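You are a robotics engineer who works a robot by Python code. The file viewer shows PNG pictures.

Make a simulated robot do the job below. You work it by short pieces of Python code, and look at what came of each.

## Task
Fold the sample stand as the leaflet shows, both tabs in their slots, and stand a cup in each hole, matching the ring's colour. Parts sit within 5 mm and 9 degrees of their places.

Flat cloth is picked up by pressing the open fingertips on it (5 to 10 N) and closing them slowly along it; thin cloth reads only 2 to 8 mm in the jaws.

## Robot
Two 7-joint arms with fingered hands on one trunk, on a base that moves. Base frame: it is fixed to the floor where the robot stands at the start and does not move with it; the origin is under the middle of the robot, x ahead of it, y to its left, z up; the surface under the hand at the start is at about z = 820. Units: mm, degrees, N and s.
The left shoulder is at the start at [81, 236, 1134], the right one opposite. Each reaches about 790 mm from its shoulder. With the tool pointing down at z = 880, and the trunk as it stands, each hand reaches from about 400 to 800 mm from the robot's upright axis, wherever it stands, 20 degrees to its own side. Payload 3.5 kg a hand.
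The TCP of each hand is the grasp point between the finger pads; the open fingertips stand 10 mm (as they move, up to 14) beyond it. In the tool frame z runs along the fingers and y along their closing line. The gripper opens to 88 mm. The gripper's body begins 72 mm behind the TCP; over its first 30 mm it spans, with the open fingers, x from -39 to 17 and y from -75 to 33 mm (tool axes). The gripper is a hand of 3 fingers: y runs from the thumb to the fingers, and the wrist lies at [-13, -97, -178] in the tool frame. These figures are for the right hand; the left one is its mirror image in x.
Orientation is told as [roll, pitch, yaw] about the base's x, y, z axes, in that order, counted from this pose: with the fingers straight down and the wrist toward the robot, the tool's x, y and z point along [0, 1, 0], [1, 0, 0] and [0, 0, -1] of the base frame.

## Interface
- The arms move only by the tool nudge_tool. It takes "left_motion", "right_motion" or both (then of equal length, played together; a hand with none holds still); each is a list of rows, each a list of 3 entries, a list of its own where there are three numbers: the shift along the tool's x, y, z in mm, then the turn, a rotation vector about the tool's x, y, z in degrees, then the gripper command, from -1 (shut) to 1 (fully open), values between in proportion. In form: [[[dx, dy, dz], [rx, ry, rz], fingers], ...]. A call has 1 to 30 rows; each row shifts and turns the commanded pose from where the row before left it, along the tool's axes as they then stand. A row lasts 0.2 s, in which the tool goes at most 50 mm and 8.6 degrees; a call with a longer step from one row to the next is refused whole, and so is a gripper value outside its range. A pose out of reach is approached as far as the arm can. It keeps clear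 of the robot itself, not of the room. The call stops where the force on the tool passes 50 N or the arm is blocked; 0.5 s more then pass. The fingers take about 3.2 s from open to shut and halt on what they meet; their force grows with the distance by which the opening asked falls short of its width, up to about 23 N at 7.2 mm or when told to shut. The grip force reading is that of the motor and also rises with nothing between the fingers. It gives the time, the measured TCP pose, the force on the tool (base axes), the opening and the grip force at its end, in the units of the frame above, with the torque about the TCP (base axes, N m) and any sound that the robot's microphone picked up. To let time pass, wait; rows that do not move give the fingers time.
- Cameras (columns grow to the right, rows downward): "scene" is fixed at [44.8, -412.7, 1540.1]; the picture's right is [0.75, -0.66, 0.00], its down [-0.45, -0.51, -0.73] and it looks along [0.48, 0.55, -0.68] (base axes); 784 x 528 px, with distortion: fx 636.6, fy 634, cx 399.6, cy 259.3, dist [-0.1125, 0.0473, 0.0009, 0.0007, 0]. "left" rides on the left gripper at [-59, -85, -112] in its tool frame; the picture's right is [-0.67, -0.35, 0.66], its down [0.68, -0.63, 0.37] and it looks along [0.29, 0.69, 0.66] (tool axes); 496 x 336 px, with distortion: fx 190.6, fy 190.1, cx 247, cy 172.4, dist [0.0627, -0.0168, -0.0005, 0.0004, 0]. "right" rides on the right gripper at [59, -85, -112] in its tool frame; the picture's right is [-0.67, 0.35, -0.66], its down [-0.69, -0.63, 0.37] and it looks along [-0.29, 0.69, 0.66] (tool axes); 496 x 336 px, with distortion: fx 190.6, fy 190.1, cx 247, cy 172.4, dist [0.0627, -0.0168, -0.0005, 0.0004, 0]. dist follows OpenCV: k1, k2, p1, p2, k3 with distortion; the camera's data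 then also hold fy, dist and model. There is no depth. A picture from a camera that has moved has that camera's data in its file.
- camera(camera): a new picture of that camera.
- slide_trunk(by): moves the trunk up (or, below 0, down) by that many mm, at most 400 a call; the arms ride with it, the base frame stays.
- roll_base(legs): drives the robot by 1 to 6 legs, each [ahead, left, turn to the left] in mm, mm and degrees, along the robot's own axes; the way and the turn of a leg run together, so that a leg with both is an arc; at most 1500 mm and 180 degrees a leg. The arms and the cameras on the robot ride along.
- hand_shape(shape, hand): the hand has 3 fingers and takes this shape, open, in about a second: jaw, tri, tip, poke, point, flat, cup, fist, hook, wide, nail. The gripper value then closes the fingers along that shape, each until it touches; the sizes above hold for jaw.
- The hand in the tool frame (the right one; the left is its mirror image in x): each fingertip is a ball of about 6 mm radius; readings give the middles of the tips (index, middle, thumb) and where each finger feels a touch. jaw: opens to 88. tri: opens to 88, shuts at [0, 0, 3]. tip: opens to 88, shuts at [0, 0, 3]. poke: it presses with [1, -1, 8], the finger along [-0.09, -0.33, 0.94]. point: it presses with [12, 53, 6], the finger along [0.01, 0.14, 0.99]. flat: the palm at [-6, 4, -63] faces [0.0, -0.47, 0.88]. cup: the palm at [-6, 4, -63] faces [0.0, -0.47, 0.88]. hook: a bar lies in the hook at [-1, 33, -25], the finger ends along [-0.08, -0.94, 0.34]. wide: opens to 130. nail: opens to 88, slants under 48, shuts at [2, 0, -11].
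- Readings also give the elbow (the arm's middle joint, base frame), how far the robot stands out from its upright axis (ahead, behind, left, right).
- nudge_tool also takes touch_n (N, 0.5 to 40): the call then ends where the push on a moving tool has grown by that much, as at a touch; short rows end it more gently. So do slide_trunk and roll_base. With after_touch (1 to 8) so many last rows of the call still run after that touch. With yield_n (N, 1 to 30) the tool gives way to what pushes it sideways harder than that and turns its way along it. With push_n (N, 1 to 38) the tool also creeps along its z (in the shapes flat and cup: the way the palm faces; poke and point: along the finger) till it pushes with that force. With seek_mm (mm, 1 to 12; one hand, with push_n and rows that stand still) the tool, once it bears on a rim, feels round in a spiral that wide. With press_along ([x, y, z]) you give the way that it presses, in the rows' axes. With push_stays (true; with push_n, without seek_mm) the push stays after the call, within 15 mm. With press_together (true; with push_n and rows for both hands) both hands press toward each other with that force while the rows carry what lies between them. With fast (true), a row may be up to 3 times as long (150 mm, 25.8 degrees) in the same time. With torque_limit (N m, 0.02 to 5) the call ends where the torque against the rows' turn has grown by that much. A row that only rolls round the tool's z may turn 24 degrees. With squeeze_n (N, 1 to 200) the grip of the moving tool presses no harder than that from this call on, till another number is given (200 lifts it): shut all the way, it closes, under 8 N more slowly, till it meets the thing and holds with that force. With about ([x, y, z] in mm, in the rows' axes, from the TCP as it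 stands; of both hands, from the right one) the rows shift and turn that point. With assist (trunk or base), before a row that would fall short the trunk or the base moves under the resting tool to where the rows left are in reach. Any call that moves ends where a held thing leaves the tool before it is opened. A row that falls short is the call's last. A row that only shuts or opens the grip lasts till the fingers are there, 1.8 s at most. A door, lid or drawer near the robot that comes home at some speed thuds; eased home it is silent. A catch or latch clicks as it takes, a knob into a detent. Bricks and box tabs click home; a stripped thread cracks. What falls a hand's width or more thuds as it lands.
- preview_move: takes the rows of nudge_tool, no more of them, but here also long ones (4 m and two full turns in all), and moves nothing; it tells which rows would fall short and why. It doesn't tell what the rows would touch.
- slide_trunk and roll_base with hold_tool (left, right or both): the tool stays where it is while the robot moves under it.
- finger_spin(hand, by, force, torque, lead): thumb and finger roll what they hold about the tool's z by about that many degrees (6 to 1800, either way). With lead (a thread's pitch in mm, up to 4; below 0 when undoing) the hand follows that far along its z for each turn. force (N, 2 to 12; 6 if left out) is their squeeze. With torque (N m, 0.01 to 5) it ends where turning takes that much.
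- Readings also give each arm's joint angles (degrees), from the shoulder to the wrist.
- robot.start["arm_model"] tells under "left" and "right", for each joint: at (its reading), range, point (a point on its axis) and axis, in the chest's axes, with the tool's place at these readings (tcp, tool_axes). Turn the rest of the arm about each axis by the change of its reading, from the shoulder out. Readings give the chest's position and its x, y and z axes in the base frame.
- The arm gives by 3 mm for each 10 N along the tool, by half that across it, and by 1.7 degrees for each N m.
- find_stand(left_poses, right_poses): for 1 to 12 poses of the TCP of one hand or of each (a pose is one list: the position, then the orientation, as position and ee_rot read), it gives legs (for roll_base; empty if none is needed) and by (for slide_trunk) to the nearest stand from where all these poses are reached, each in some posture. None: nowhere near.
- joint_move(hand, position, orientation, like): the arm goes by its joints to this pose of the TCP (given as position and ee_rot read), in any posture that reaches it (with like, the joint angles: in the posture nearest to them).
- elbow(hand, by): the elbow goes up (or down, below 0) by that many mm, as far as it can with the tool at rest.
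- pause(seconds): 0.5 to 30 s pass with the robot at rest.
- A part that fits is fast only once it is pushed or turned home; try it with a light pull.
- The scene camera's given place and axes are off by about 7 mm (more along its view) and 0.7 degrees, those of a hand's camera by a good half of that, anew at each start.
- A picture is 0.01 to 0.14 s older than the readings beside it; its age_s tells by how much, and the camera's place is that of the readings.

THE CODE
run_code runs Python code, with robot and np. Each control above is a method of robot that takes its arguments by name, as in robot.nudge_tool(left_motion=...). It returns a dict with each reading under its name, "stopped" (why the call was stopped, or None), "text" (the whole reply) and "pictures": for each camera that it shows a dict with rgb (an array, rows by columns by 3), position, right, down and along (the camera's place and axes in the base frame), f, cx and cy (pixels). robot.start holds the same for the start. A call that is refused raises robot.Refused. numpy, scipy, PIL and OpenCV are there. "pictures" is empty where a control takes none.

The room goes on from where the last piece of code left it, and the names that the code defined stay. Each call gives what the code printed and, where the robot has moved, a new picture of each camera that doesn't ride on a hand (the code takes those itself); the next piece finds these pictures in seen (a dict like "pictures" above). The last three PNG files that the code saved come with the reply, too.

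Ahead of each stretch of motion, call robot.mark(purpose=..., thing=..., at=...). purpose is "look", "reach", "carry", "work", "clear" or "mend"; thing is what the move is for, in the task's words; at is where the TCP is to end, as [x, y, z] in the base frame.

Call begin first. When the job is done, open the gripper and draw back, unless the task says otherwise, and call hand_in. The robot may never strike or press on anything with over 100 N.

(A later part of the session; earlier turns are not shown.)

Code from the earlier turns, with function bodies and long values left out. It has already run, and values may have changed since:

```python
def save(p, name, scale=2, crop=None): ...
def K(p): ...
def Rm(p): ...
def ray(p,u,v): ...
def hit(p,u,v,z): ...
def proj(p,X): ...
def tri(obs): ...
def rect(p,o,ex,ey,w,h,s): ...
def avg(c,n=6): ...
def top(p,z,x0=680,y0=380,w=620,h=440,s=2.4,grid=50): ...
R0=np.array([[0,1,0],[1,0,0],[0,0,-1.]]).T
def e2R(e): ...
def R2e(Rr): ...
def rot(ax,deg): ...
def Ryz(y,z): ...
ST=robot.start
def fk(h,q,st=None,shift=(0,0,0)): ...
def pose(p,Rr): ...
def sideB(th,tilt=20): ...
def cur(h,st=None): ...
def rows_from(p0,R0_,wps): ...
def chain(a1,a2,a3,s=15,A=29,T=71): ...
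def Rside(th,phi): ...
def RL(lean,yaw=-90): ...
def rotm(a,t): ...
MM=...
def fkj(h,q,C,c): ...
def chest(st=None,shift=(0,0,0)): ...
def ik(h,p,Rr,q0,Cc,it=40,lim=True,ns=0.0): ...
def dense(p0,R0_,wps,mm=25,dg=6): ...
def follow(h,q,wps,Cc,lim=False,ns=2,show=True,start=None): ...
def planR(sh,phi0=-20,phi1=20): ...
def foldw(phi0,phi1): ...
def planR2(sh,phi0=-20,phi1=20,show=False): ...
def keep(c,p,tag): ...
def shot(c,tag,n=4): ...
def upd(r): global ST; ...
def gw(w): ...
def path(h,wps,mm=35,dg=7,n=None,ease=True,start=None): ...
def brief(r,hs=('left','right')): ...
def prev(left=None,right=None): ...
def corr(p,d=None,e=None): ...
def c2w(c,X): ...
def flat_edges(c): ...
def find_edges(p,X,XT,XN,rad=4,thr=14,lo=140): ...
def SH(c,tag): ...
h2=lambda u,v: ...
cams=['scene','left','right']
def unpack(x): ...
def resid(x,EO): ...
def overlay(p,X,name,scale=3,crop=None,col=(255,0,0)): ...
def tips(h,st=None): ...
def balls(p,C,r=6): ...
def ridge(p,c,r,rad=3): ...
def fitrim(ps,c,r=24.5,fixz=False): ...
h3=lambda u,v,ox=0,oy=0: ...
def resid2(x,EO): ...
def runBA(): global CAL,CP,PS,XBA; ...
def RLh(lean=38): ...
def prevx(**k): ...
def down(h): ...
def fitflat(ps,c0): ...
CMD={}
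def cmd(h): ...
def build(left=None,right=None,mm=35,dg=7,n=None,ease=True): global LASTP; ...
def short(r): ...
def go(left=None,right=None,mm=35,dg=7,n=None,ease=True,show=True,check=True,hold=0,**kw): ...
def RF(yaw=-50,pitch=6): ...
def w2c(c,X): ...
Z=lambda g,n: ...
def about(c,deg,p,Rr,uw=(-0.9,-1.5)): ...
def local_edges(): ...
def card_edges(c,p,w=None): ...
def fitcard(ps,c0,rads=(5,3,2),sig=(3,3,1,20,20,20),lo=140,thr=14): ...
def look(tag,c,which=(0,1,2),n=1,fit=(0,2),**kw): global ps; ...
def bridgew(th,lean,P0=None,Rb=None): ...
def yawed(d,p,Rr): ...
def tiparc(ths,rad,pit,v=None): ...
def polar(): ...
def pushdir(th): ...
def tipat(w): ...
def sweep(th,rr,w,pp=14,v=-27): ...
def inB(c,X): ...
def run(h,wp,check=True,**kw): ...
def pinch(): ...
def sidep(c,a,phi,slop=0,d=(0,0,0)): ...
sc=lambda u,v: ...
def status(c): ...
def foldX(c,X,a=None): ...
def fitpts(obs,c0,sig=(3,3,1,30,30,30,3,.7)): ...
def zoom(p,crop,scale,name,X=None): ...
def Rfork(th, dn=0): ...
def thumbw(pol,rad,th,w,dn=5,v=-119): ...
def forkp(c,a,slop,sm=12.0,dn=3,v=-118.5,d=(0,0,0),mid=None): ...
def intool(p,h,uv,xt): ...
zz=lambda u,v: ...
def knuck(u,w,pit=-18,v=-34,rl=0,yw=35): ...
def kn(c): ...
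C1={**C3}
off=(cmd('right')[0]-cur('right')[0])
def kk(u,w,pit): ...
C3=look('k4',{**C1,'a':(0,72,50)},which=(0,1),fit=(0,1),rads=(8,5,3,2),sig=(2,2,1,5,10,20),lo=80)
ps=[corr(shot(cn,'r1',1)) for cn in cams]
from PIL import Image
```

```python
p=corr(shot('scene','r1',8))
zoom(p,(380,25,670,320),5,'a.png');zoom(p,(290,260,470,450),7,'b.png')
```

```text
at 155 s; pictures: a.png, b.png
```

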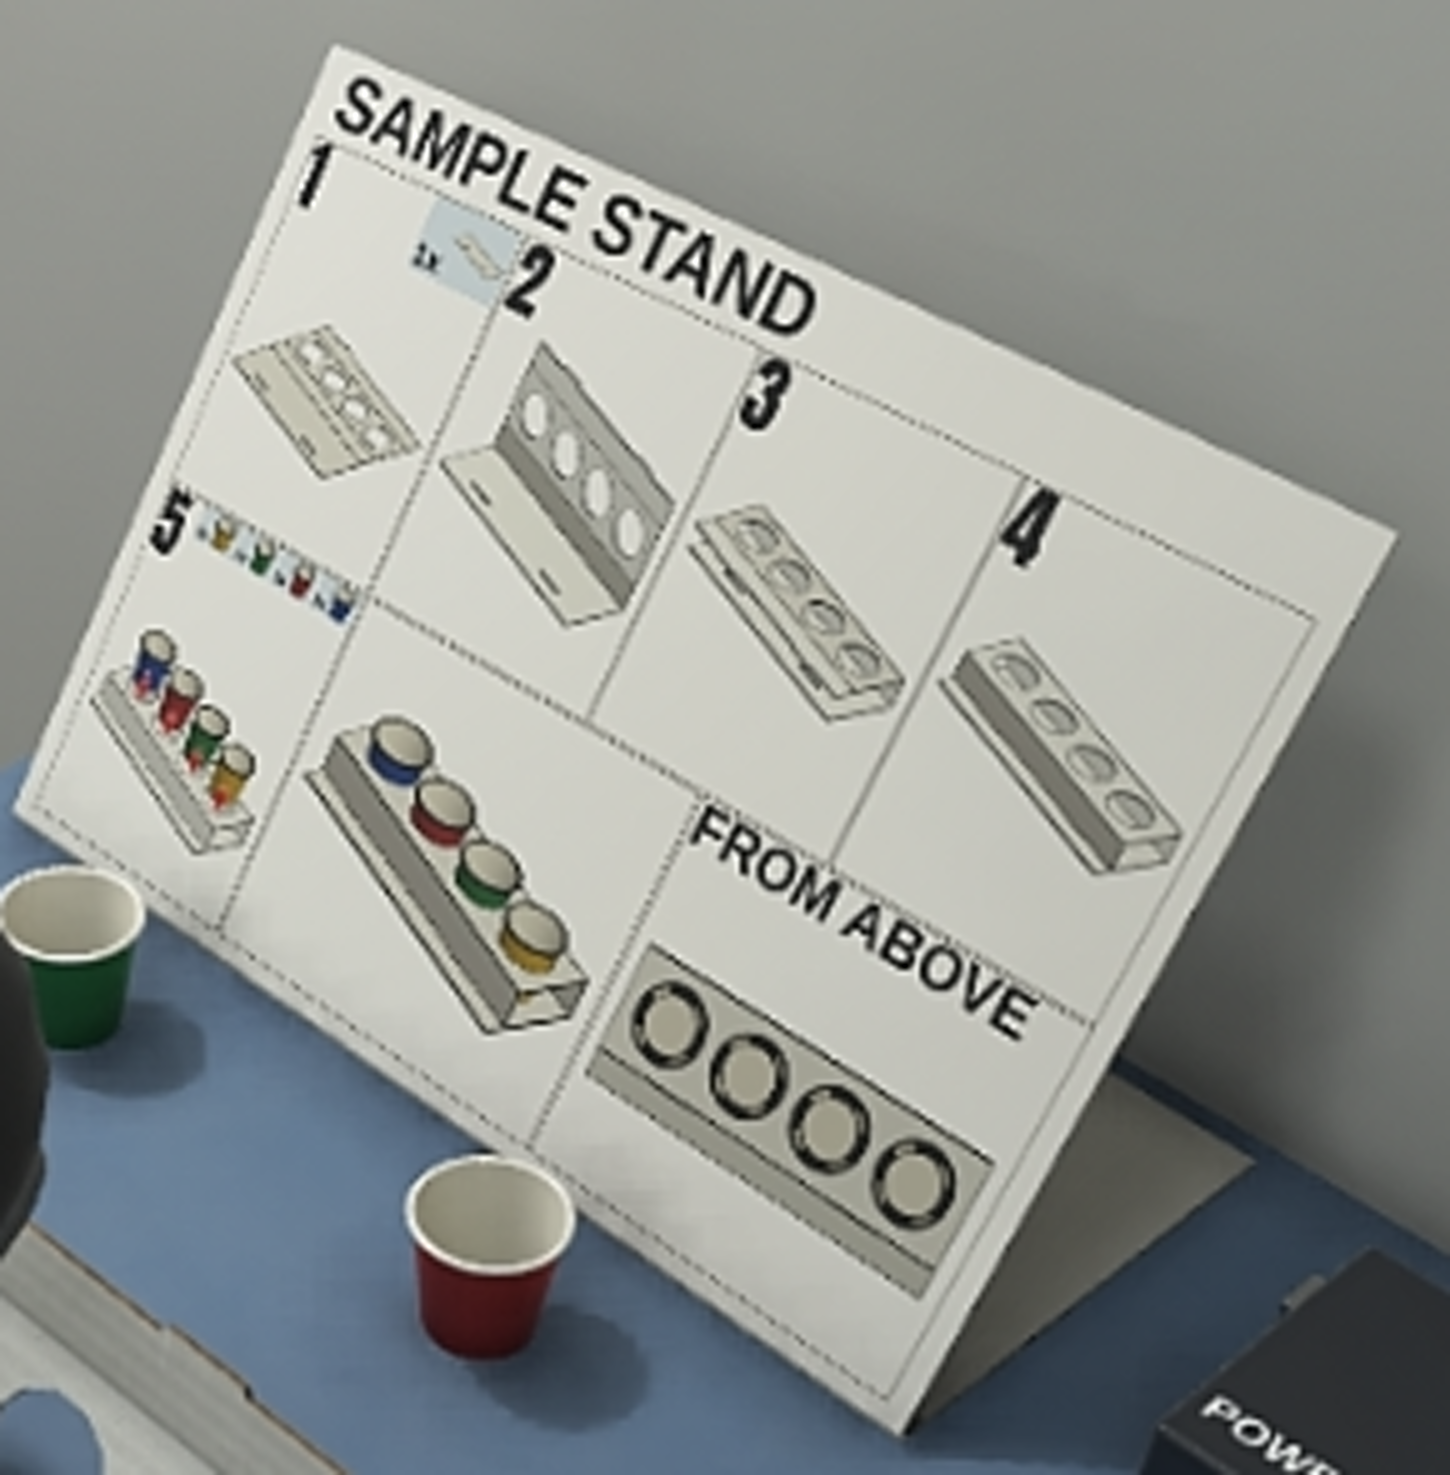

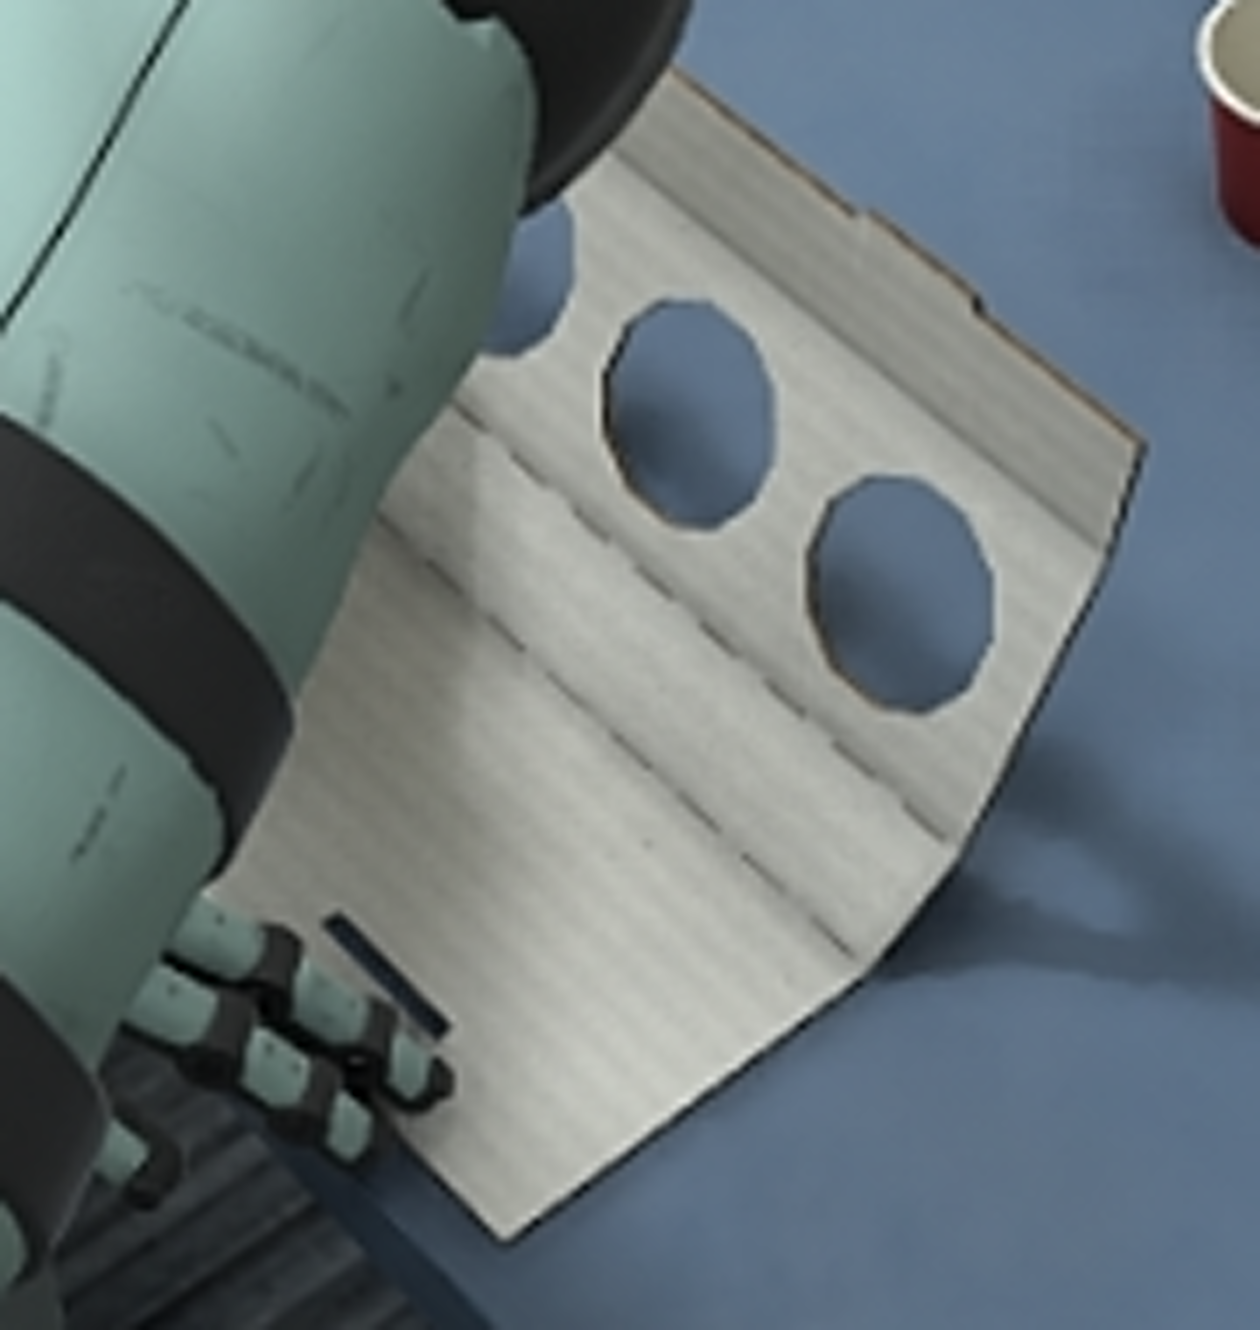

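```python
PALM=np.array([-6,4,-63.]);PN=np.array([0,-.47,.88]);PN/=np.linalg.norm(PN)
def palmp(X,yw=0,tilt=0,rl=0,ahead=0):
    # palm point at X; hand yawed by yw about the palm normal; tilt>0 raises the far side; rl>0 raises the left side
    Rr=rot([0,0,1],C1['psi'])@rot([0,1,0],-tilt)@rot([1,0,0],rl)@rot([0,0,1],yw)@rot([0,1,0],-28.1)@R0
    return np.array(X,float)-Rr@(PALM+ahead*np.array([0,.88,.47])),Rr
Cc=chest();rg=MM['right']['rng'];rng_=np.random.default_rng(0)
def allik(h,p,Rr,n=60):
    rg=MM[h]['rng'];out=[]
    for i in range(n):
        q0=rg[:,0]+(rg[:,1]-rg[:,0])*rng_.random(7)
        q,e,pts=ik(h,p,Rr,q0,Cc,it=80)
        if e<1:
            for k in range(8): q,e,pts=ik(h,p,Rr,q,Cc,ns=6)
            if e<1 and all(np.abs(q-o[0]).max()>25 for o in out): out.append((q,np.min(np.r_[q-rg[:,0],rg[:,1]-q]),pts))
    return sorted(out,key=lambda o:-o[1])
for y in(-25,60):
  for yw in(0,20,45,90):
    p,Rr=palmp([425,y,890],yw,5,3)
    print(y,yw,p.round(),np.round(R2e(Rr)),(Rr@PN).round(2))
    for q,m,pts in allik('right',p,Rr)[:4]: print('    ',q.round(),round(m),'elb',pts[3].round(),'wr',pts[5].round(),pts[6].round())
```

```text
-25 0 [456. -16. 835.] [  4. -33.  -1.] [ 0.09  0.05 -0.99]
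     [ 47.  23. -57. 102.   4. -89. 104.] 42 elb [ 172. -302.  906.] wr [278. -36. 931.] [330. -34. 912.]
     [  33.    9.  -40.  101.  127.   77. -144.] 28 elb [ 106. -253.  853.] wr [278. -36. 931.] [330. -34. 912.]
     [  81.   32.  -96.  103.   29. -101.  147.] 25 elb [ 265. -296. 1053.] wr [278. -36. 931.] [330. -34. 912.]
     [  72.   32.  -86.  103.  142.   99. -105.] 22 elb [ 248. -309. 1013.] wr [278. -36. 931.] [330. -34. 912.]
-25 20 [452.  -7. 836.] [  1. -34.  20.] [ 0.09  0.05 -0.99]
     [ 45.  31. -55. 105.   3. -63.  84.] 39 elb [ 166. -343.  916.] wr [289. -84. 929.] [338. -65. 911.]
     [  83.   39. -101.  106.    9.  -74.  135.] 37 elb [ 262. -330. 1076.] wr [289. -84. 929.] [338. -65. 911.]
     [ 25.   6. -27. 104.   5. -54.  37.] 29 elb [  71. -247.  838.] wr [289. -84. 929.] [338. -65. 911.]
     [ 72.  40. -88. 106. 148.  71. -98.] 16 elb [ 241. -348. 1031.] wr [289. -84. 929.] [338. -65. 911.]
-25 45 [444.   1. 835.] [ -2. -34.  46.] [ 0.09  0.05 -0.99]
     [ 34.  23. -33. 101.  43. -41.  10.] 43 elb [ 118. -325.  874.] wr [ 326. -134.  930.] [362. -98. 911.]
     [ 47.  38. -53. 102.  24. -31.  45.] 42 elb [ 168. -374.  937.] wr [ 326. -134.  930.] [362. -98. 911.]
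     [ 57.  44. -67. 102.   6. -29.  72.] 42 elb [ 198. -386.  984.] wr [ 326. -134.  930.] [362. -98. 911.]
     [ 69.  47. -84. 102. -10. -31. 102.] 42 elb [ 226. -382. 1036.] wr [ 326. -134.  930.] [362. -98. 911.]
-25 90 [424.   4. 834.] [ -6. -31.  93.] [ 0.09  0.05 -0.99]
     [ 70.  42. -75.  77. -39.  42.  74.] 65 elb [ 235. -361. 1030.] wr [ 429. -171.  937.] [ 430. -120.  916.]
     [ 57.  36. -52.  77. -72.  54.  86.] 59 elb [ 209. -352.  973.] wr [ 429. -171.  937.] [ 430. -120.  916.]
     [ 81.  43. -94.  77.  -9.  39.  55.] 53 elb [ 254. -351. 1077.] wr [ 429. -171.  937.] [ 430. -120.  916.]
     [ 53.  33. -44.  77. 129. -60. -60.] 35 elb [ 199. -343.  952.] wr [ 429. -171.  937.] [ 430. -120.  916.]
60 0 [456.  69. 835.] [  4. -33.  -1.] [ 0.09  0.05 -0.99]
     [  73.   16.  -82.   89.   24. -101.  133.] 39 elb [ 248. -230.  994.] wr [278.  49. 931.] [330.  51. 912.]
     [  40.   -2.  -44.   88.  119.   80. -140.] 21 elb [ 125. -186.  869.] wr [278.  49. 931.] [330.  51. 912.]
     [  77.   17.  -87.   89.  145.  102. -105.] 19 elb [ 258. -225. 1014.] wr [278.  49. 931.] [330.  51. 912.]
     [ 35.  -7. -38.  88. -22. -74.  78.] 16 elb [ 101. -166.  860.] wr [278.  49. 931.] [330.  51. 912.]
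60 20 [452.  78. 836.] [  1. -34.  20.] [ 0.09  0.05 -0.99]
     [ 74.  25. -86.  95.  12. -76. 120.] 48 elb [ 255. -272. 1013.] wr [289.   1. 929.] [338.  20. 911.]
     [ 54.  19. -62.  95.   2. -69.  91.] 42 elb [ 197. -271.  923.] wr [289.   1. 929.] [338.  20. 911.]
     [  51.   17.  -59.   94.  144.   68. -130.] 20 elb [ 187. -267.  912.] wr [289.   1. 929.] [338.  20. 911.]
     [ 30.  -5. -32.  93.  -7. -54.  44.] 18 elb [  85. -185.  849.] wr [289.   1. 929.] [338.  20. 911.]
60 45 [444.  86. 835.] [ -2. -34.  46.] [ 0.09  0.05 -0.99]
     [ 61.  30. -68.  94.   8. -36.  73.] 50 elb [ 221. -314.  967.] wr [326. -49. 930.] [362. -13. 911.]
     [ 75.  33. -87.  94.  -3. -39. 103.] 50 elb [ 255. -309. 1030.] wr [326. -49. 930.] [362. -13. 911.]
     [ 47.  21. -49.  93.  22. -38.  40.] 44 elb [ 174. -292.  905.] wr [326. -49. 930.] [362. -13. 911.]
     [  96.   29. -113.   94.  -11.  -47.  141.] 31 elb [ 282. -263. 1117.] wr [326. -49. 930.] [362. -13. 911.]
60 90 [424.  89. 834.] [ -6. -31.  93.] [ 0.09  0.05 -0.99]
     [ 69.  29. -69.  71. -55.  39.  87.] 52 elb [ 246. -297. 1004.] wr [429. -86. 937.] [430. -35. 916.]
     [  54.   16.  -36.   70. -102.   63.   93.] 39 elb [ 202. -262.  928.] wr [429. -86. 937.] [430. -35. 916.]
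     [ 53.  15. -34.  70. 111. -65. -52.] 38 elb [ 200. -259.  925.] wr [429. -86. 937.] [430. -35. 916.]
     [  98.   27. -120.   70.   37.   40.   29.] 27 elb [ 283. -248. 1123.] wr [429. -86. 937.] [430. -35. 916.]
at 155 s; pictures: none, as the robot has not moved
```

```python
C1['a']=(36,24,16)
C1=fitcard([ps[0],ps[1],ps[2]],C1,sig=(2,2,.5,5,5,3))
pl,Rl=cur('left');print('left wrist',fkj('left',np.array(ST['left_joint angles']),*Cc)[2][5:].round(),'palm',(pl+Rl@[6,4,-63]).round(),'cam',(pl+Rl@[-59,-85,-112]).round(),tips('left').round())
print('E',w2c(C1,foldX(C1,[[126.7,0,-1.5],[129.7,0,-1.5],[28,0,-1.5]])).round(1))
q0=ST['right_joint angles']
for v in(-75,-105):
  for yw in(0,10,20):
    W=[palmp(c2w(C1,[u,v,w])[0],yw,t,0) for u,w,t in((66,175,-18),(66,106,-18),(47,96,-10),(47,70,0),(48,48,8))]
    q,worst,we=follow('right',q0,W,Cc,ns=4,show=False)
    t,Rt,pts,_=fkj('right',q,*Cc)
    print(v,yw,q.round(),round(worst),'wr',pts[5].round(),pts[6].round(),'cam',(t+Rt@[59,-85,-112]).round())
    print('   ',robot.preview_move(right_motion=rows_from(*cmd('right'),[(p,R,1) for p,R in W]))['text'][:400])
```

```text
card [383.73  71.48   0.39  35.85  24.06  17.18] [115, 74, 53] 0.23
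left wrist [[189. 119. 994.]
 [208.  93. 950.]] palm [245.  36. 877.] cam [142.  58. 937.] [[283. -32. 834.]
 [301. -26. 828.]
 [244. -25. 858.]]
E [[ 64.4  -0.  103.8]
 [ 65.    0.  106.8]
 [ 22.5  -0.   15.4]]
-75 0 [ 116.    2. -143.   93. -176.   87.  -43.] -12 wr [283. -11. 904.] [336. -11. 889.] cam [331.  61. 858.]
    right hand would fall short: row 4, 5 (row 4: the arm would meet the robot's body; short by 5.0 mm and 2.0 degrees; the last pose is in reach with the trunk moved by -50.0 mm; with assist the robot looks for a place from which the rows are in reach)
right fingertips at the last pose, as now bent (base frame): [[432.0, 9.0, 856.0], [430.0, -3.0, 856.0], [466.0, 21.0, 841.0]]
-75 10 [ 113.    9. -140.   96. -191.   87.  -49.] -27 wr [287. -36. 905.] [338. -27. 889.] cam [322.  42. 857.]
    right hand would fall short: row 3, 4, 5 (row 3: joint 5 at its end (1 is at the shoulder); short by 5.0 mm and 3.0 degrees; another posture of the arm reaches the last pose; with assist the robot looks for a place from which the rows are in reach)
right fingertips at the last pose, as now bent (base frame): [[430.0, 9.0, 856.0], [430.0, -4.0, 856.0], [462.0, 26.0, 841.0]]
-75 20 [ 103.   23. -128.   98. -207.   81.  -63.] -43 wr [294. -59. 906.] [344. -42. 890.] cam [315.  22. 856.]
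    right hand would fall short: row 3, 4, 5 (row 3: joint 5 at its end (1 is at the shoulder); short by 12.0 mm and 7.0 degrees; another posture of the arm reaches the last pose; with assist the robot looks for a place from which the rows are in reach)
right fingertips at the last pose, as now bent (base frame): [[429.0, 8.0, 856.0], [431.0, -4.0, 856.0], [457.0, 30.0, 840.0]]
-105 0 [ 115.    6. -144.   97. -182.   90.  -43.] -18 wr [283. -41. 904.] [336. -41. 889.] cam [331.  31. 858.]
    right hand would fall short: row 4, 5 (row 4: the arm would meet the robot's body; short by 13.0 mm and 5.0 degrees; another posture of the arm reaches the last pose; with assist the robot looks for a place from which the rows are in reach)
right fingertips at the last pose, as now bent (base frame): [[432.0, -21.0, 856.0], [430.0, -33.0, 856.0], [466.0, -9.0, 842.0]]
-105 10 [ 110.   17. -138.  100. -198.   89.  -53.] -34 wr [287. -66. 905.] [339. -57. 889.] cam [322.  12. 857.]
    right hand would fall short: row 3, 4, 5 (row 3: joint 5 at its end (1 is at the shoulder); short by 9.0 mm and 6.0 degrees; another posture of the arm reaches the last pose; with assist the robot looks for a place from which the rows are in reach)
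right fingertips at the last pose, as now bent (base frame): [[430.0, -21.0, 856.0], [430.0, -34.0, 856.0], [462.0, -4.0, 841.0]]
-105 20 [  97.   31. -123.  102. -213.   80.  -69.] -49 wr [294. -89. 906.] [344. -72. 890.] cam [316.  -8. 856.]
    right hand would fall short: row 3, 4, 5 (row 3: joint 5 at its end (1 is at the shoulder); short by 13.0 mm and 8.0 degrees; another posture of the arm reaches the last pose; with assist the robot looks for a place from which the rows are in reach)
right fingertips at the last pose, as now bent (base frame): [[429.0, -22.0, 856.0], [431.0, -34.0, 856.0], [457.0, 1.0, 840.0]]
at 155 s; pictures: scene
```

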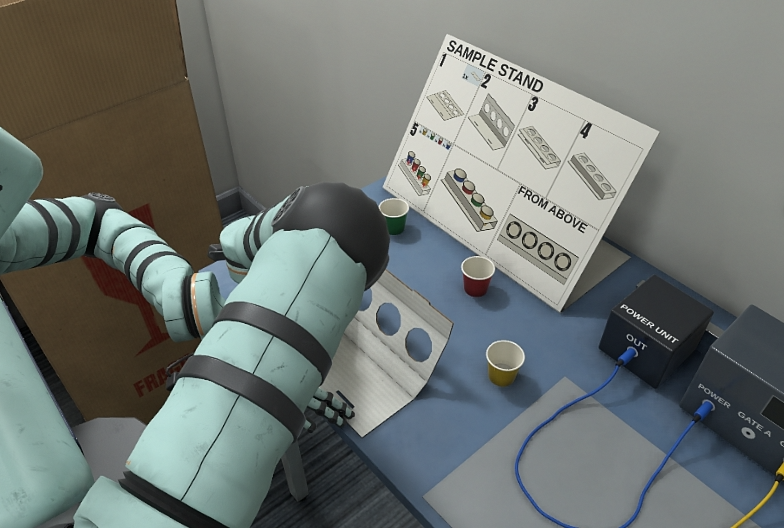

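```python
for v in(72,105):
  for yw in(-25,-15,-5,5,15):
    W=[palmp(c2w(C1,[u,v,w])[0],yw,t,0) for u,w,t in((66,175,-18),(66,106,-18),(47,96,-10),(47,70,0),(48,48,12))]
    q,worst,we=follow('right',q0,W,Cc,ns=4,show=False)
    t,Rt,pts,_=fkj('right',q,*Cc)
    print(v,yw,q.round(),round(worst),'wr',pts[5].round(),pts[6].round(),'cam',(t+Rt@[59,-85,-112]).round())
    print('   ',robot.preview_move(right_motion=rows_from(*cmd('right'),[(p,R,1) for p,R in W]))['text'].split('\n')[0][:300])
```

```text
72 -25 [  98.  -27. -136.   29. -150.   96.  -79.] -4 wr [290. 197. 896.] [339. 176. 883.] cam [367. 245. 859.]
    right hand would fall short: row 1, 2, 3, 4, 5 (row 1: the arm would meet the robot's body; short by 20.0 mm and 11.0 degrees; no clear posture reaches the last pose from here; it does with the base 71.0 mm ahead and 71.0 to the left and the trunk moved by -150.0; it does with the tool turned by [23
72 -15 [ 106.  -22. -136.   46. -152.   91.  -69.] 1 wr [283. 173. 895.] [335. 161. 882.] cam [351. 232. 856.]
    right hand would fall short: row 4, 5 (row 4: the arm would meet the robot's body; short by 17.0 mm and 7.0 degrees; the last pose is in reach with the trunk moved by -150.0 mm; with assist the robot looks for a place from which the rows are in reach)
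72 -5 [ 110.  -19. -138.   56. -156.   84.  -62.] 4 wr [280. 149. 894.] [333. 145. 882.] cam [337. 217. 853.]
    right hand would fall short: row 4, 5 (row 4: the arm would meet the robot's body; short by 6.0 mm and 2.0 degrees; the last pose is in reach with the trunk moved by -150.0 mm; with assist the robot looks for a place from which the rows are in reach)
72 5 [ 113.  -16. -139.   64. -163.   79.  -56.] 1 wr [281. 124. 894.] [335. 128. 882.] cam [326. 199. 850.]
    right hand would fall short: row 4, 5 (row 4: the arm would meet the robot's body; short by 3.0 mm and 1.0 degrees; the last pose is in reach with the trunk moved by -150.0 mm; with assist the robot looks for a place from which the rows are in reach)
72 15 [ 114.  -13. -140.   70. -173.   74.  -52.] -9 wr [287.  99. 895.] [339. 113. 883.] cam [318. 180. 849.]
    right hand would fall short: row 4, 5 (row 4: the arm would meet the robot's body; short by 13.0 mm and 5.0 degrees; the last pose is in reach with the trunk moved by -100.0 mm; with assist the robot looks for a place from which the rows are in reach)
105 -25 [  89.  -38. -182.    8. -105.   89.  -86.] -35 wr [280. 217. 902.] [328. 195. 889.] cam [357. 264. 865.]
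    right hand would fall short: row 1, 2, 3, 4, 5 (row 1: the arm would meet the robot's body; short by 33.0 mm and 21.0 degrees; no clear posture reaches the last pose from here; it does with the base 0.0 mm ahead and 100.0 to the left and the trunk moved by -150.0; with assist the robot looks for a p
105 -15 [  96.  -30. -137.   24. -152.   86.  -80.] -7 wr [283. 206. 895.] [335. 194. 882.] cam [351. 265. 856.]
    right hand would fall short: row 1, 2, 3, 4, 5 (row 1: the arm would meet the robot's body; short by 22.0 mm and 12.0 degrees; no clear posture reaches the last pose from here; it does with the base 71.0 mm ahead and 71.0 to the left and the trunk moved by -150.0; it does with the tool turned by [21
105 -5 [ 105.  -24. -137.   43. -154.   82.  -70.] -1 wr [280. 182. 894.] [333. 178. 882.] cam [337. 250. 853.]
    right hand would fall short: row 4, 5 (row 4: the arm would meet the robot's body; short by 22.0 mm and 9.0 degrees; the last pose is in reach with the trunk moved by -150.0 mm; with assist the robot looks for a place from which the rows are in reach)
105 5 [ 109.  -20. -138.   53. -160.   76.  -62.] 3 wr [281. 157. 894.] [335. 161. 882.] cam [326. 232. 850.]
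    right hand would fall short: row 4, 5 (row 4: the arm would meet the robot's body; short by 9.0 mm and 4.0 degrees; the last pose is in reach with the trunk moved by -150.0 mm; with assist the robot looks for a place from which the rows are in reach)
105 15 [ 111.  -17. -138.   60. -168.   71.  -57.] -4 wr [287. 132. 895.] [339. 146. 883.] cam [318. 213. 849.]
    right hand would fall short: row 4, 5 (row 4: the arm would meet the robot's body; short by 8.0 mm and 3.0 degrees; the last pose is in reach with the trunk moved by -150.0 mm; with assist the robot looks for a place from which the rows are in reach)
at 155 s; pictures: scene
```

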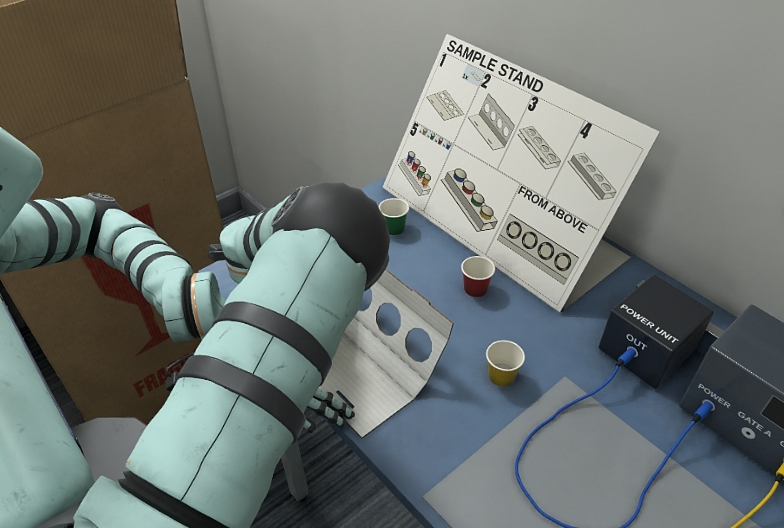

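```python
for v in(-72,-105):
  for yw in(-10,0,10):
   for te in (-8,0):
    W=[palmp(c2w(C1,[u,v,w])[0],yw,t,0) for u,w,t in((66,180,-20),(66,106,-20),(63,92,-20),(60,66,-14),(58,44,te))]
    q,worst,we=follow('right',q0,W,Cc,ns=4,show=False)
    t,Rt,pts,_=fkj('right',q,*Cc)
    print(v,yw,te,q.round(),round(worst),'wr',pts[5].round(),pts[6].round(),'cam',(t+Rt@[59,-85,-112]).round())
    print('   ',robot.preview_move(right_motion=rows_from(*cmd('right'),[(p,R,1) for p,R in W]))['text'].split('\n')[0][:160])
```

```text
-72 -10 -8 [ 115.    8. -132.   89. -155.   76.  -57.] 9 wr [309.  17. 940.] [354.   9. 910.] cam [354.  81. 881.]
    every row is in reach
-72 -10 0 [ 115.    4. -137.   88. -161.   82.  -51.] 3 wr [300.  17. 921.] [349.   9. 898.] cam [353.  81. 868.]
    every row is in reach
-72 0 -8 [ 114.   13. -132.   93. -166.   71.  -55.] -2 wr [308.  -8. 940.] [354.  -7. 910.] cam [341.  64. 883.]
    every row is in reach
-72 0 0 [ 114.    8. -137.   92. -172.   78.  -50.] -8 wr [299.  -8. 921.] [349.  -7. 898.] cam [340.  64. 868.]
    right hand would fall short: row 5 (row 5: the arm would meet the robot's body; short by 3.0 mm and 2.0 degrees; another posture of the arm reaches the last pos
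-72 10 -8 [ 109.   20. -128.   96. -178.   67.  -59.] -14 wr [312. -32. 940.] [357. -23. 910.] cam [332.  46. 884.]
    right hand would fall short: row 5 (row 5: joint 5 at its end (1 is at the shoulder); short by 22.0 mm and 6.0 degrees; another posture of the arm reaches the l
-72 10 0 [ 110.   16. -133.   95. -186.   76.  -55.] -22 wr [303. -32. 921.] [352. -24. 898.] cam [331.  46. 868.]
    right hand would fall short: row 5 (row 5: joint 5 at its end (1 is at the shoulder); short by 22.0 mm and 14.0 degrees; another posture of the arm reaches the 
-105 -10 -8 [ 114.   13. -133.   94. -160.   76.  -55.] 4 wr [309. -16. 940.] [355. -24. 910.] cam [354.  48. 881.]
    every row is in reach
-105 -10 0 [ 115.    9. -138.   93. -166.   83.  -49.] -2 wr [300. -16. 921.] [349. -24. 898.] cam [353.  48. 868.]
    every row is in reach
-105 0 -8 [ 112.   19. -132.   98. -171.   72.  -55.] -7 wr [308. -41. 940.] [354. -40. 910.] cam [342.  31. 883.]
    every row is in reach
-105 0 0 [ 113.   14. -137.   97. -179.   81.  -50.] -15 wr [299. -41. 921.] [349. -40. 898.] cam [340.  31. 868.]
    right hand would fall short: row 5 (row 5: joint 3, 5 at its end (1 is at the shoulder); short by 8.0 mm and 5.0 degrees; another posture of the arm reaches the
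-105 10 -8 [ 106.   27. -126.  100. -183.   68.  -61.] -19 wr [312. -65. 940.] [357. -56. 910.] cam [332.  13. 884.]
    right hand would fall short: row 4, 5 (row 4: joint 5 at its end (1 is at the shoulder); short by 14.0 mm and 3.0 degrees; another posture of the arm reaches th
-105 10 0 [ 106.   23. -130.   99. -193.   77.  -58.] -29 wr [303. -65. 921.] [352. -57. 898.] cam [331.  13. 869.]
    right hand would fall short: row 4, 5 (row 4: joint 5 at its end (1 is at the shoulder); short by 14.0 mm and 3.0 degrees; another posture of the arm reaches th
at 155 s; pictures: scene
```

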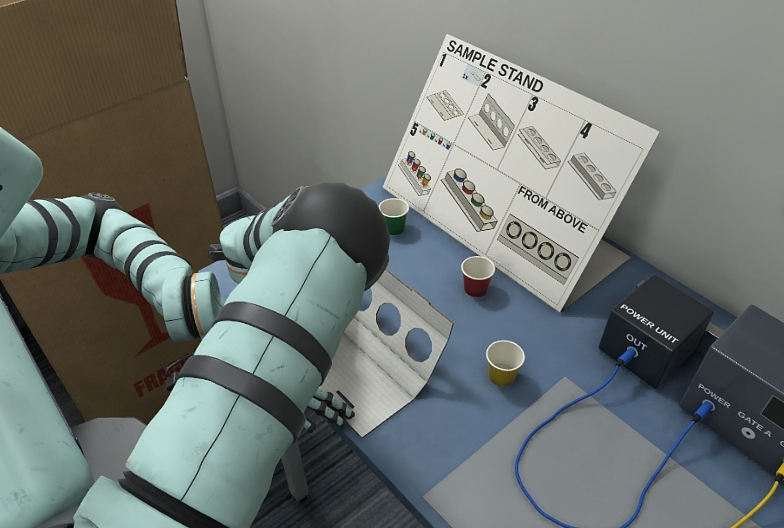

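```python
PP=lambda u,w,t,v=-80,yw=-10,rl=0:(*palmp(c2w(C1,[u,v,w])[0],yw,t,rl),1)
p,Rr=cur('right');print(w2c(C1,p+Rr@PALM).round(1))
W=[PP(15,165,-16,80,12),PP(66,182,-20)]
robot.mark(purpose='reach',thing='free edge of the sample stand',at=W[-1][0].round().tolist())
r=go(right=W,mm=35,dg=7)
r=upd(robot.hand_shape(shape='flat',hand='right'));brief(r,['right'])
p,Rr=cur('right');print(w2c(C1,p+Rr@PALM).round(1),(p-W[-1][0]).round(1))
ps=[corr(shot(cn,'r2',1)) for cn in cams]
save(ps[0],'scene.png',3,(200,180,580,460));save(ps[1],'left.png');save(ps[2],'right.png')
```

```text
[[ 14.6 107.4 122.2]]
right [453.2, -4.0, 945.8] [-3.9, -8.2, -8.5] F [-0.4, 0.3, 0.1] T [0.02, 0.01, 0.01] w 0.0 gf 0.0 
   tips [[3.6, -4.1, -48.3], [-8.8, -6.3, -49.2], [16.6, 14.5, -16.7]] q [131.4, 25.0, -121.9, 98.1, -127.8, 68.6, -82.3]
t 157.4 stopped None {'left_still pressing with': 12, 'left_touch': [None, [9.7, 88.9, -13.3], None], "right joints allow a turn about the tool's z of": [60.0, -60.0]}
right [453.1, -4.1, 945.5] [-3.9, -8.2, -8.4] F [0.2, 0.9, 0.8] T [0.0, -0.02, 0.0] w 80.5 gf 0.1 
   tips [[9.4, 76.1, -14.9], [-8.5, 85.1, -11.8], [35.9, 46.7, -38.7]] q [131.4, 24.9, -121.9, 98.1, -127.7, 68.6, -82.4]
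t 158.3 stopped None {'left_still pressing with': 12, 'left_touch': [None, [9.6, 89.1, -13.5], None]}
[[ 63.6 -77.  185.5]] [-2.7  2.6  3.5]
at 158 s; pictures: scene, scene.png, left.png, right.png
```

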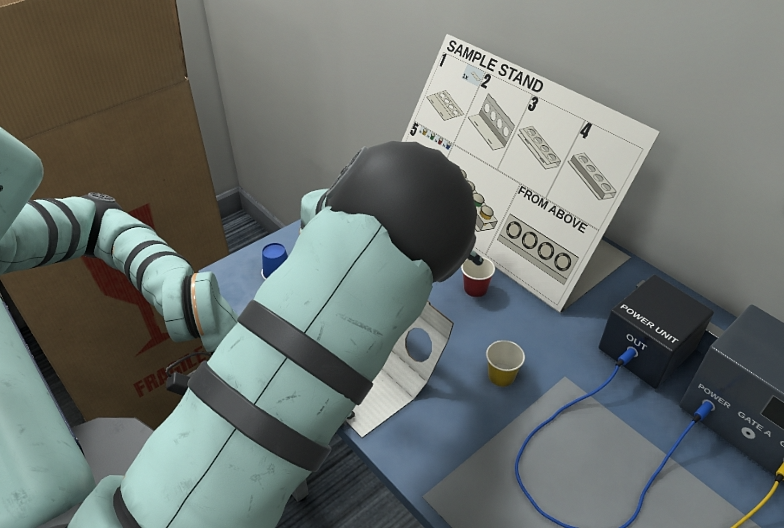

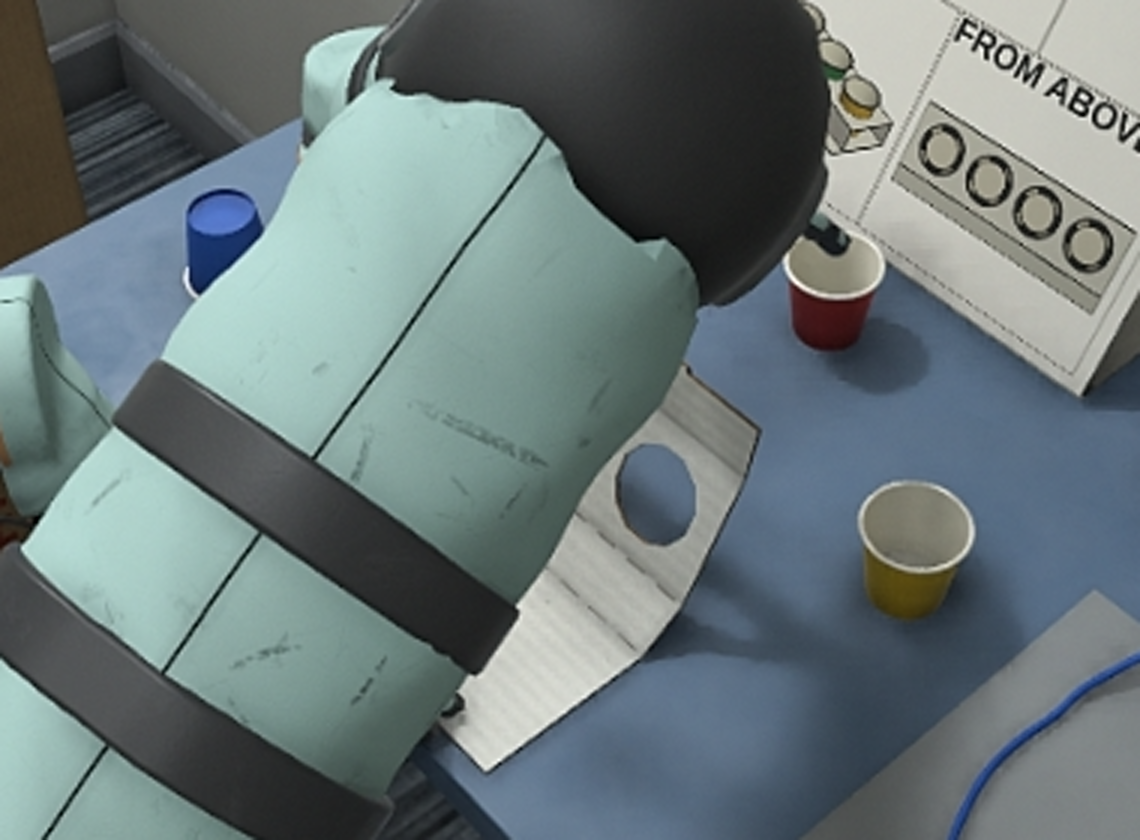

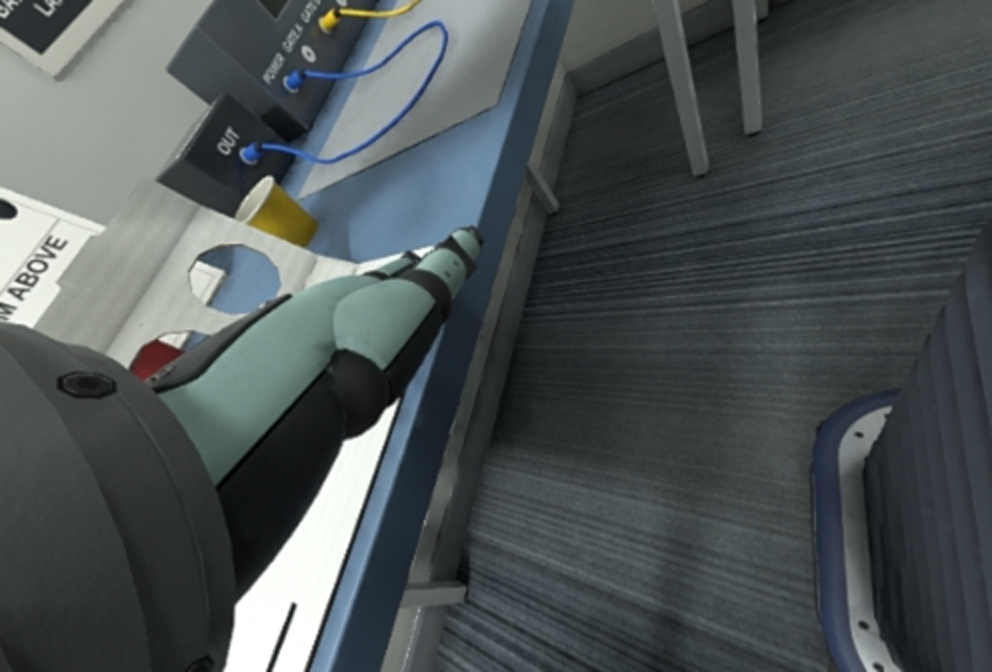

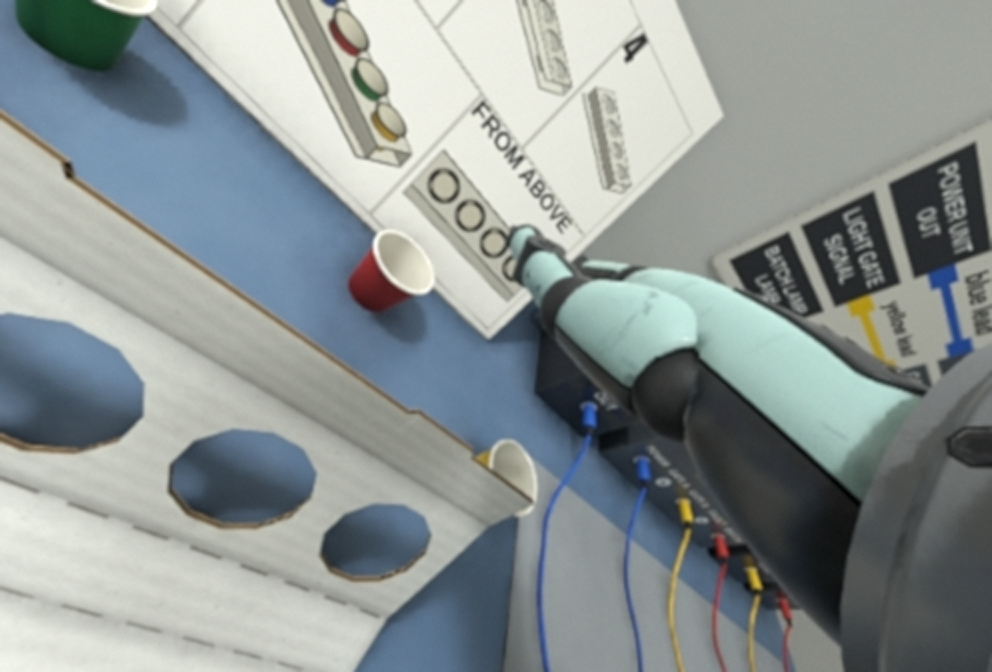

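```python
off=CMD['right'][0]-cur('right')[0];print(off)
def PP(u,w,t,v=-80,yw=-10,rl=0):
    p,R_=palmp(c2w(C1,[u,v,w])[0],yw,t,rl);return (p+off,R_,1)
def contact(r,h='right'):
    p,Rr=cur(h);F=np.array(r.get(h+'_mean force',r[h+'_force']));T=np.array(r[h+'_ft_torque'])*1000
    x0=p+np.cross(F,T)/(F@F);n=Rr@PN;s=((p+Rr@PALM-x0)@n)/(F@n);X=x0+s*F
    print('palm',w2c(C1,p+Rr@PALM).round(1),'F',F,'lean',np.degrees(np.arctan2(F[0],F[2])).round(),'contact card',w2c(C1,X).round(1),'tool',(Rr.T@(X-p)).round(1),'leftF',r['left_force'])
robot.mark(purpose='work',thing='third crease of the sample stand',at=PP(60,45,-5)[0].round().tolist())
r=go(right=[PP(68,124,-20)],mm=25)
r=go(right=[PP(65,108,-20),PP(60,88,-20)],mm=4,touch_n=6,hold=2);contact(r)
ps=[corr(shot(cn,'r3',1)) for cn in cams]
save(ps[0],'scene.png',3,(200,180,580,460));save(ps[1],'left.png')
p,Rr=cur('right');overlay(ps[2],np.array([p+Rr@(PALM+k*np.array([0,.88,.47])) for k in range(-50,60,10)]),'right.png',2)
```

```text
[ 2.68209618 -2.56499052 -3.48194927]
right [458.8, -7.4, 882.8] [-3.9, -8.1, -8.3] F [-0.1, 1.1, 0.7] T [-0.02, 0.02, 0.01] w 0.1 gf 0.1 
   tips [[9.4, 76.7, -15.8], [-9.0, 88.3, -16.0], [34.1, 46.7, -39.6]] q [124.3, 20.5, -124.6, 94.8, -134.4, 67.3, -75.9]
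t 159.5 stopped None {'left_still pressing with': 12, 'left_touch': [None, [8.9, 88.6, -12.7], None], "right joints allow a turn about the tool's z of": [80.0, -160.0]}
right [453.7, -7.1, 860.0] [-3.6, -7.8, -8.7] F [2.1, 0.3, 3.7] T [0.04, 0.13, -0.1] w 0.1 gf 0.1 
   tips [[10.9, 77.6, -17.2], [-9.0, 88.3, -16.0], [34.3, 46.8, -39.7]] q [121.7, 19.0, -125.4, 94.3, -136.8, 67.2, -73.0]
t 161.8 stopped stopped in row 9 (right hand): the force on the tool changed by as much as was asked; the commanded pose now lies on the row's line, as far along as the tool got {'left_still pressing with': 12, 'left_touch': [None, [9.0, 90.1, -13.0], None], 'right_touch': [None, None, [19.0, -0.3, -56.5]], "right joints allow a turn about the tool's z of": [80.0, -160.0], 'stopped in row 9 (right hand)': "the force on the tool changed by as much as was asked; the commanded pose now lies on the row's line, as far along as the tool got"}
palm [[ 64.6 -80.3 100. ]] F [2.1 0.3 3.7] lean 30.0 contact card [[ 68.4 -55.5  98.6]] tool [ 19.1   3.7 -63.2] leftF [-0.8, 1.0, 11.1]
at 162 s; pictures: scene, scene.png, left.png, right.png
```

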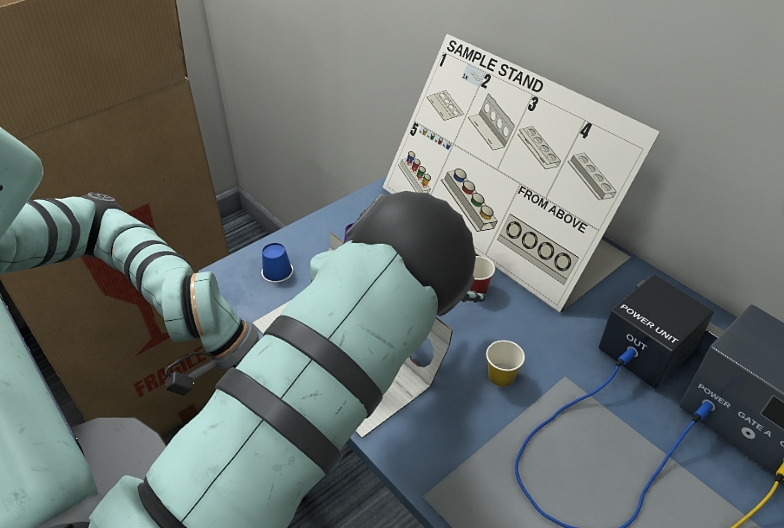

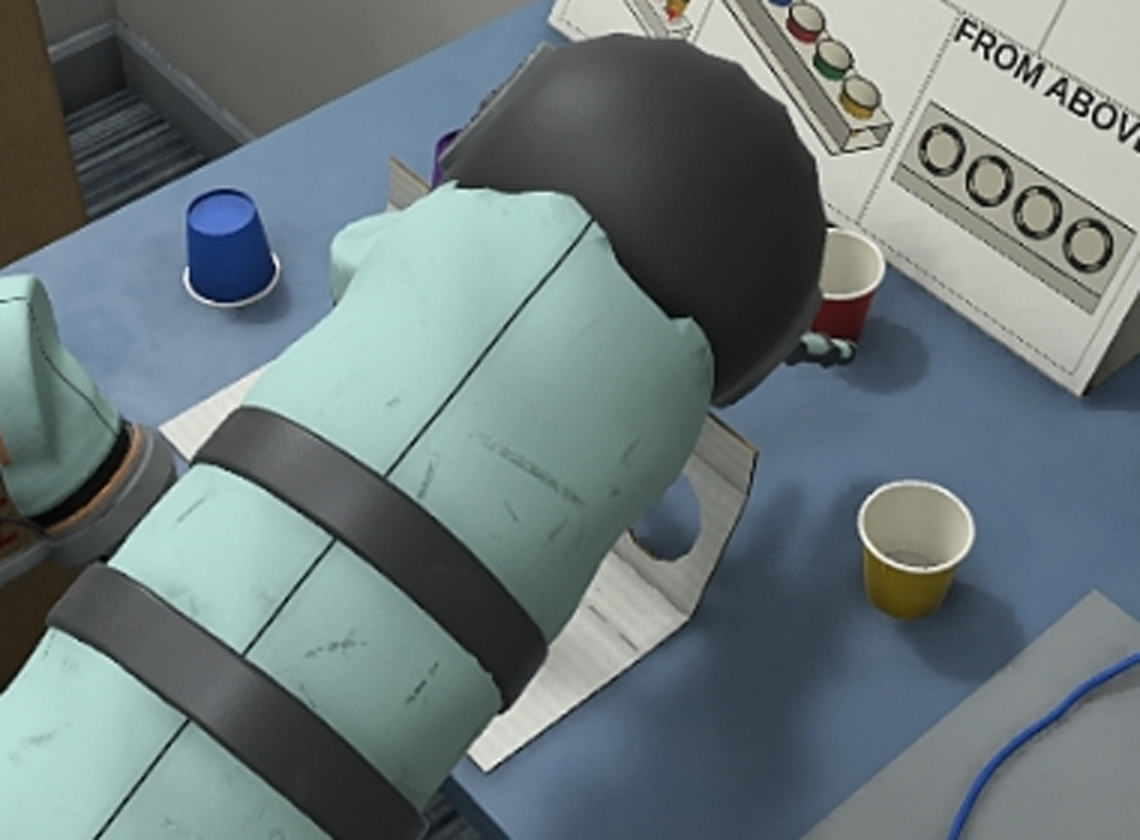

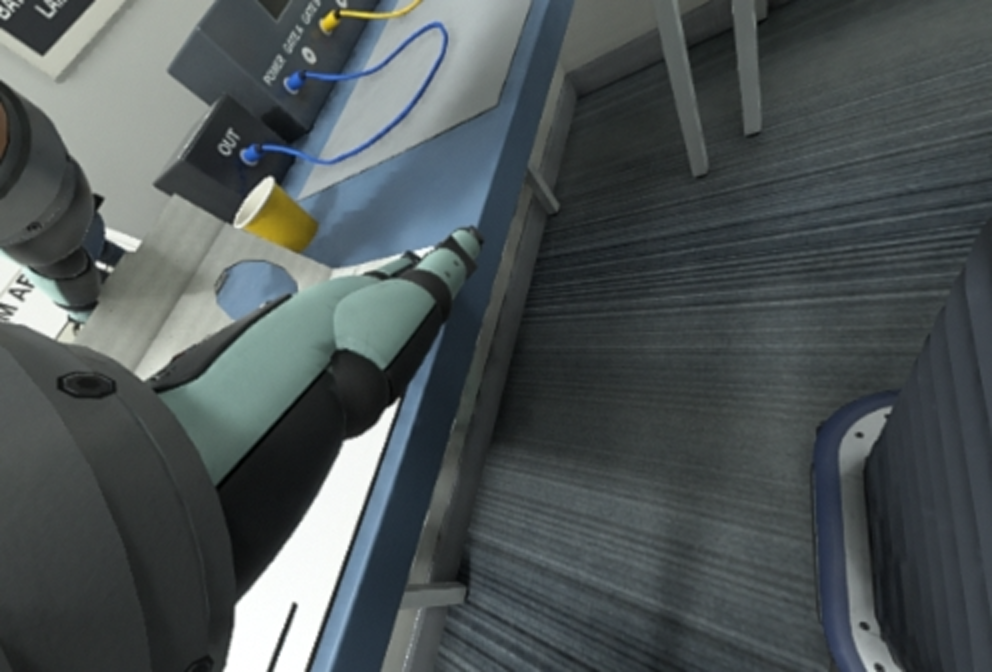

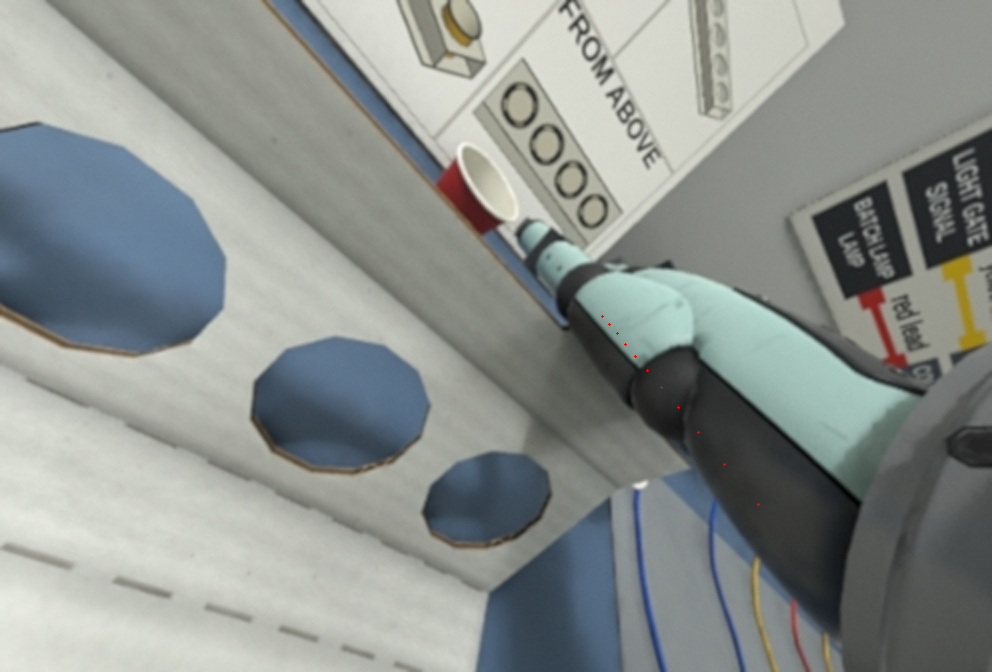

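```python
off=np.zeros(3)
r=go(right=[PP(57,78,-18)],mm=4,touch_n=38,hold=2);contact(r)
def pics(tag):
    global ps
    ps=[corr(shot(cn,tag,1)) for cn in cams]
    save(ps[0],'scene.png',3,(200,180,580,460));save(ps[1],'left.png');save(ps[2],'right.png')
pics('r4')
```

```text
right [448.1, -6.5, 837.2] [-3.4, -10.7, -8.4] F [0.1, 0.1, 0.4] T [-0.03, -0.04, 0.0] w 0.1 gf 0.0 
   tips [[10.1, 80.1, -19.8], [-9.0, 88.3, -16.0], [33.5, 47.1, -39.6]] q [119.7, 15.8, -127.5, 94.7, -143.2, 69.7, -66.7]
t 164.1 stopped None {'left_mean force': [-0.56, 0.49, 12.55], 'left_still pressing with': 12, 'left_touch': [None, [9.4, 88.6, -13.0], None], 'right_mean force': [0.71, -0.35, 0.46], "right joints allow a turn about the tool's z of": [100.0, -180.0]}
palm [[ 55.8 -79.4  76.9]] F [ 0.71 -0.35  0.46] lean 57.0 contact card [[ 189.1 -146.9   34.8]] tool [-48.2 135.7   7.4] leftF [-0.5, 0.2, 12.5]
at 164 s; pictures: scene, scene.png, left.png, right.png
```

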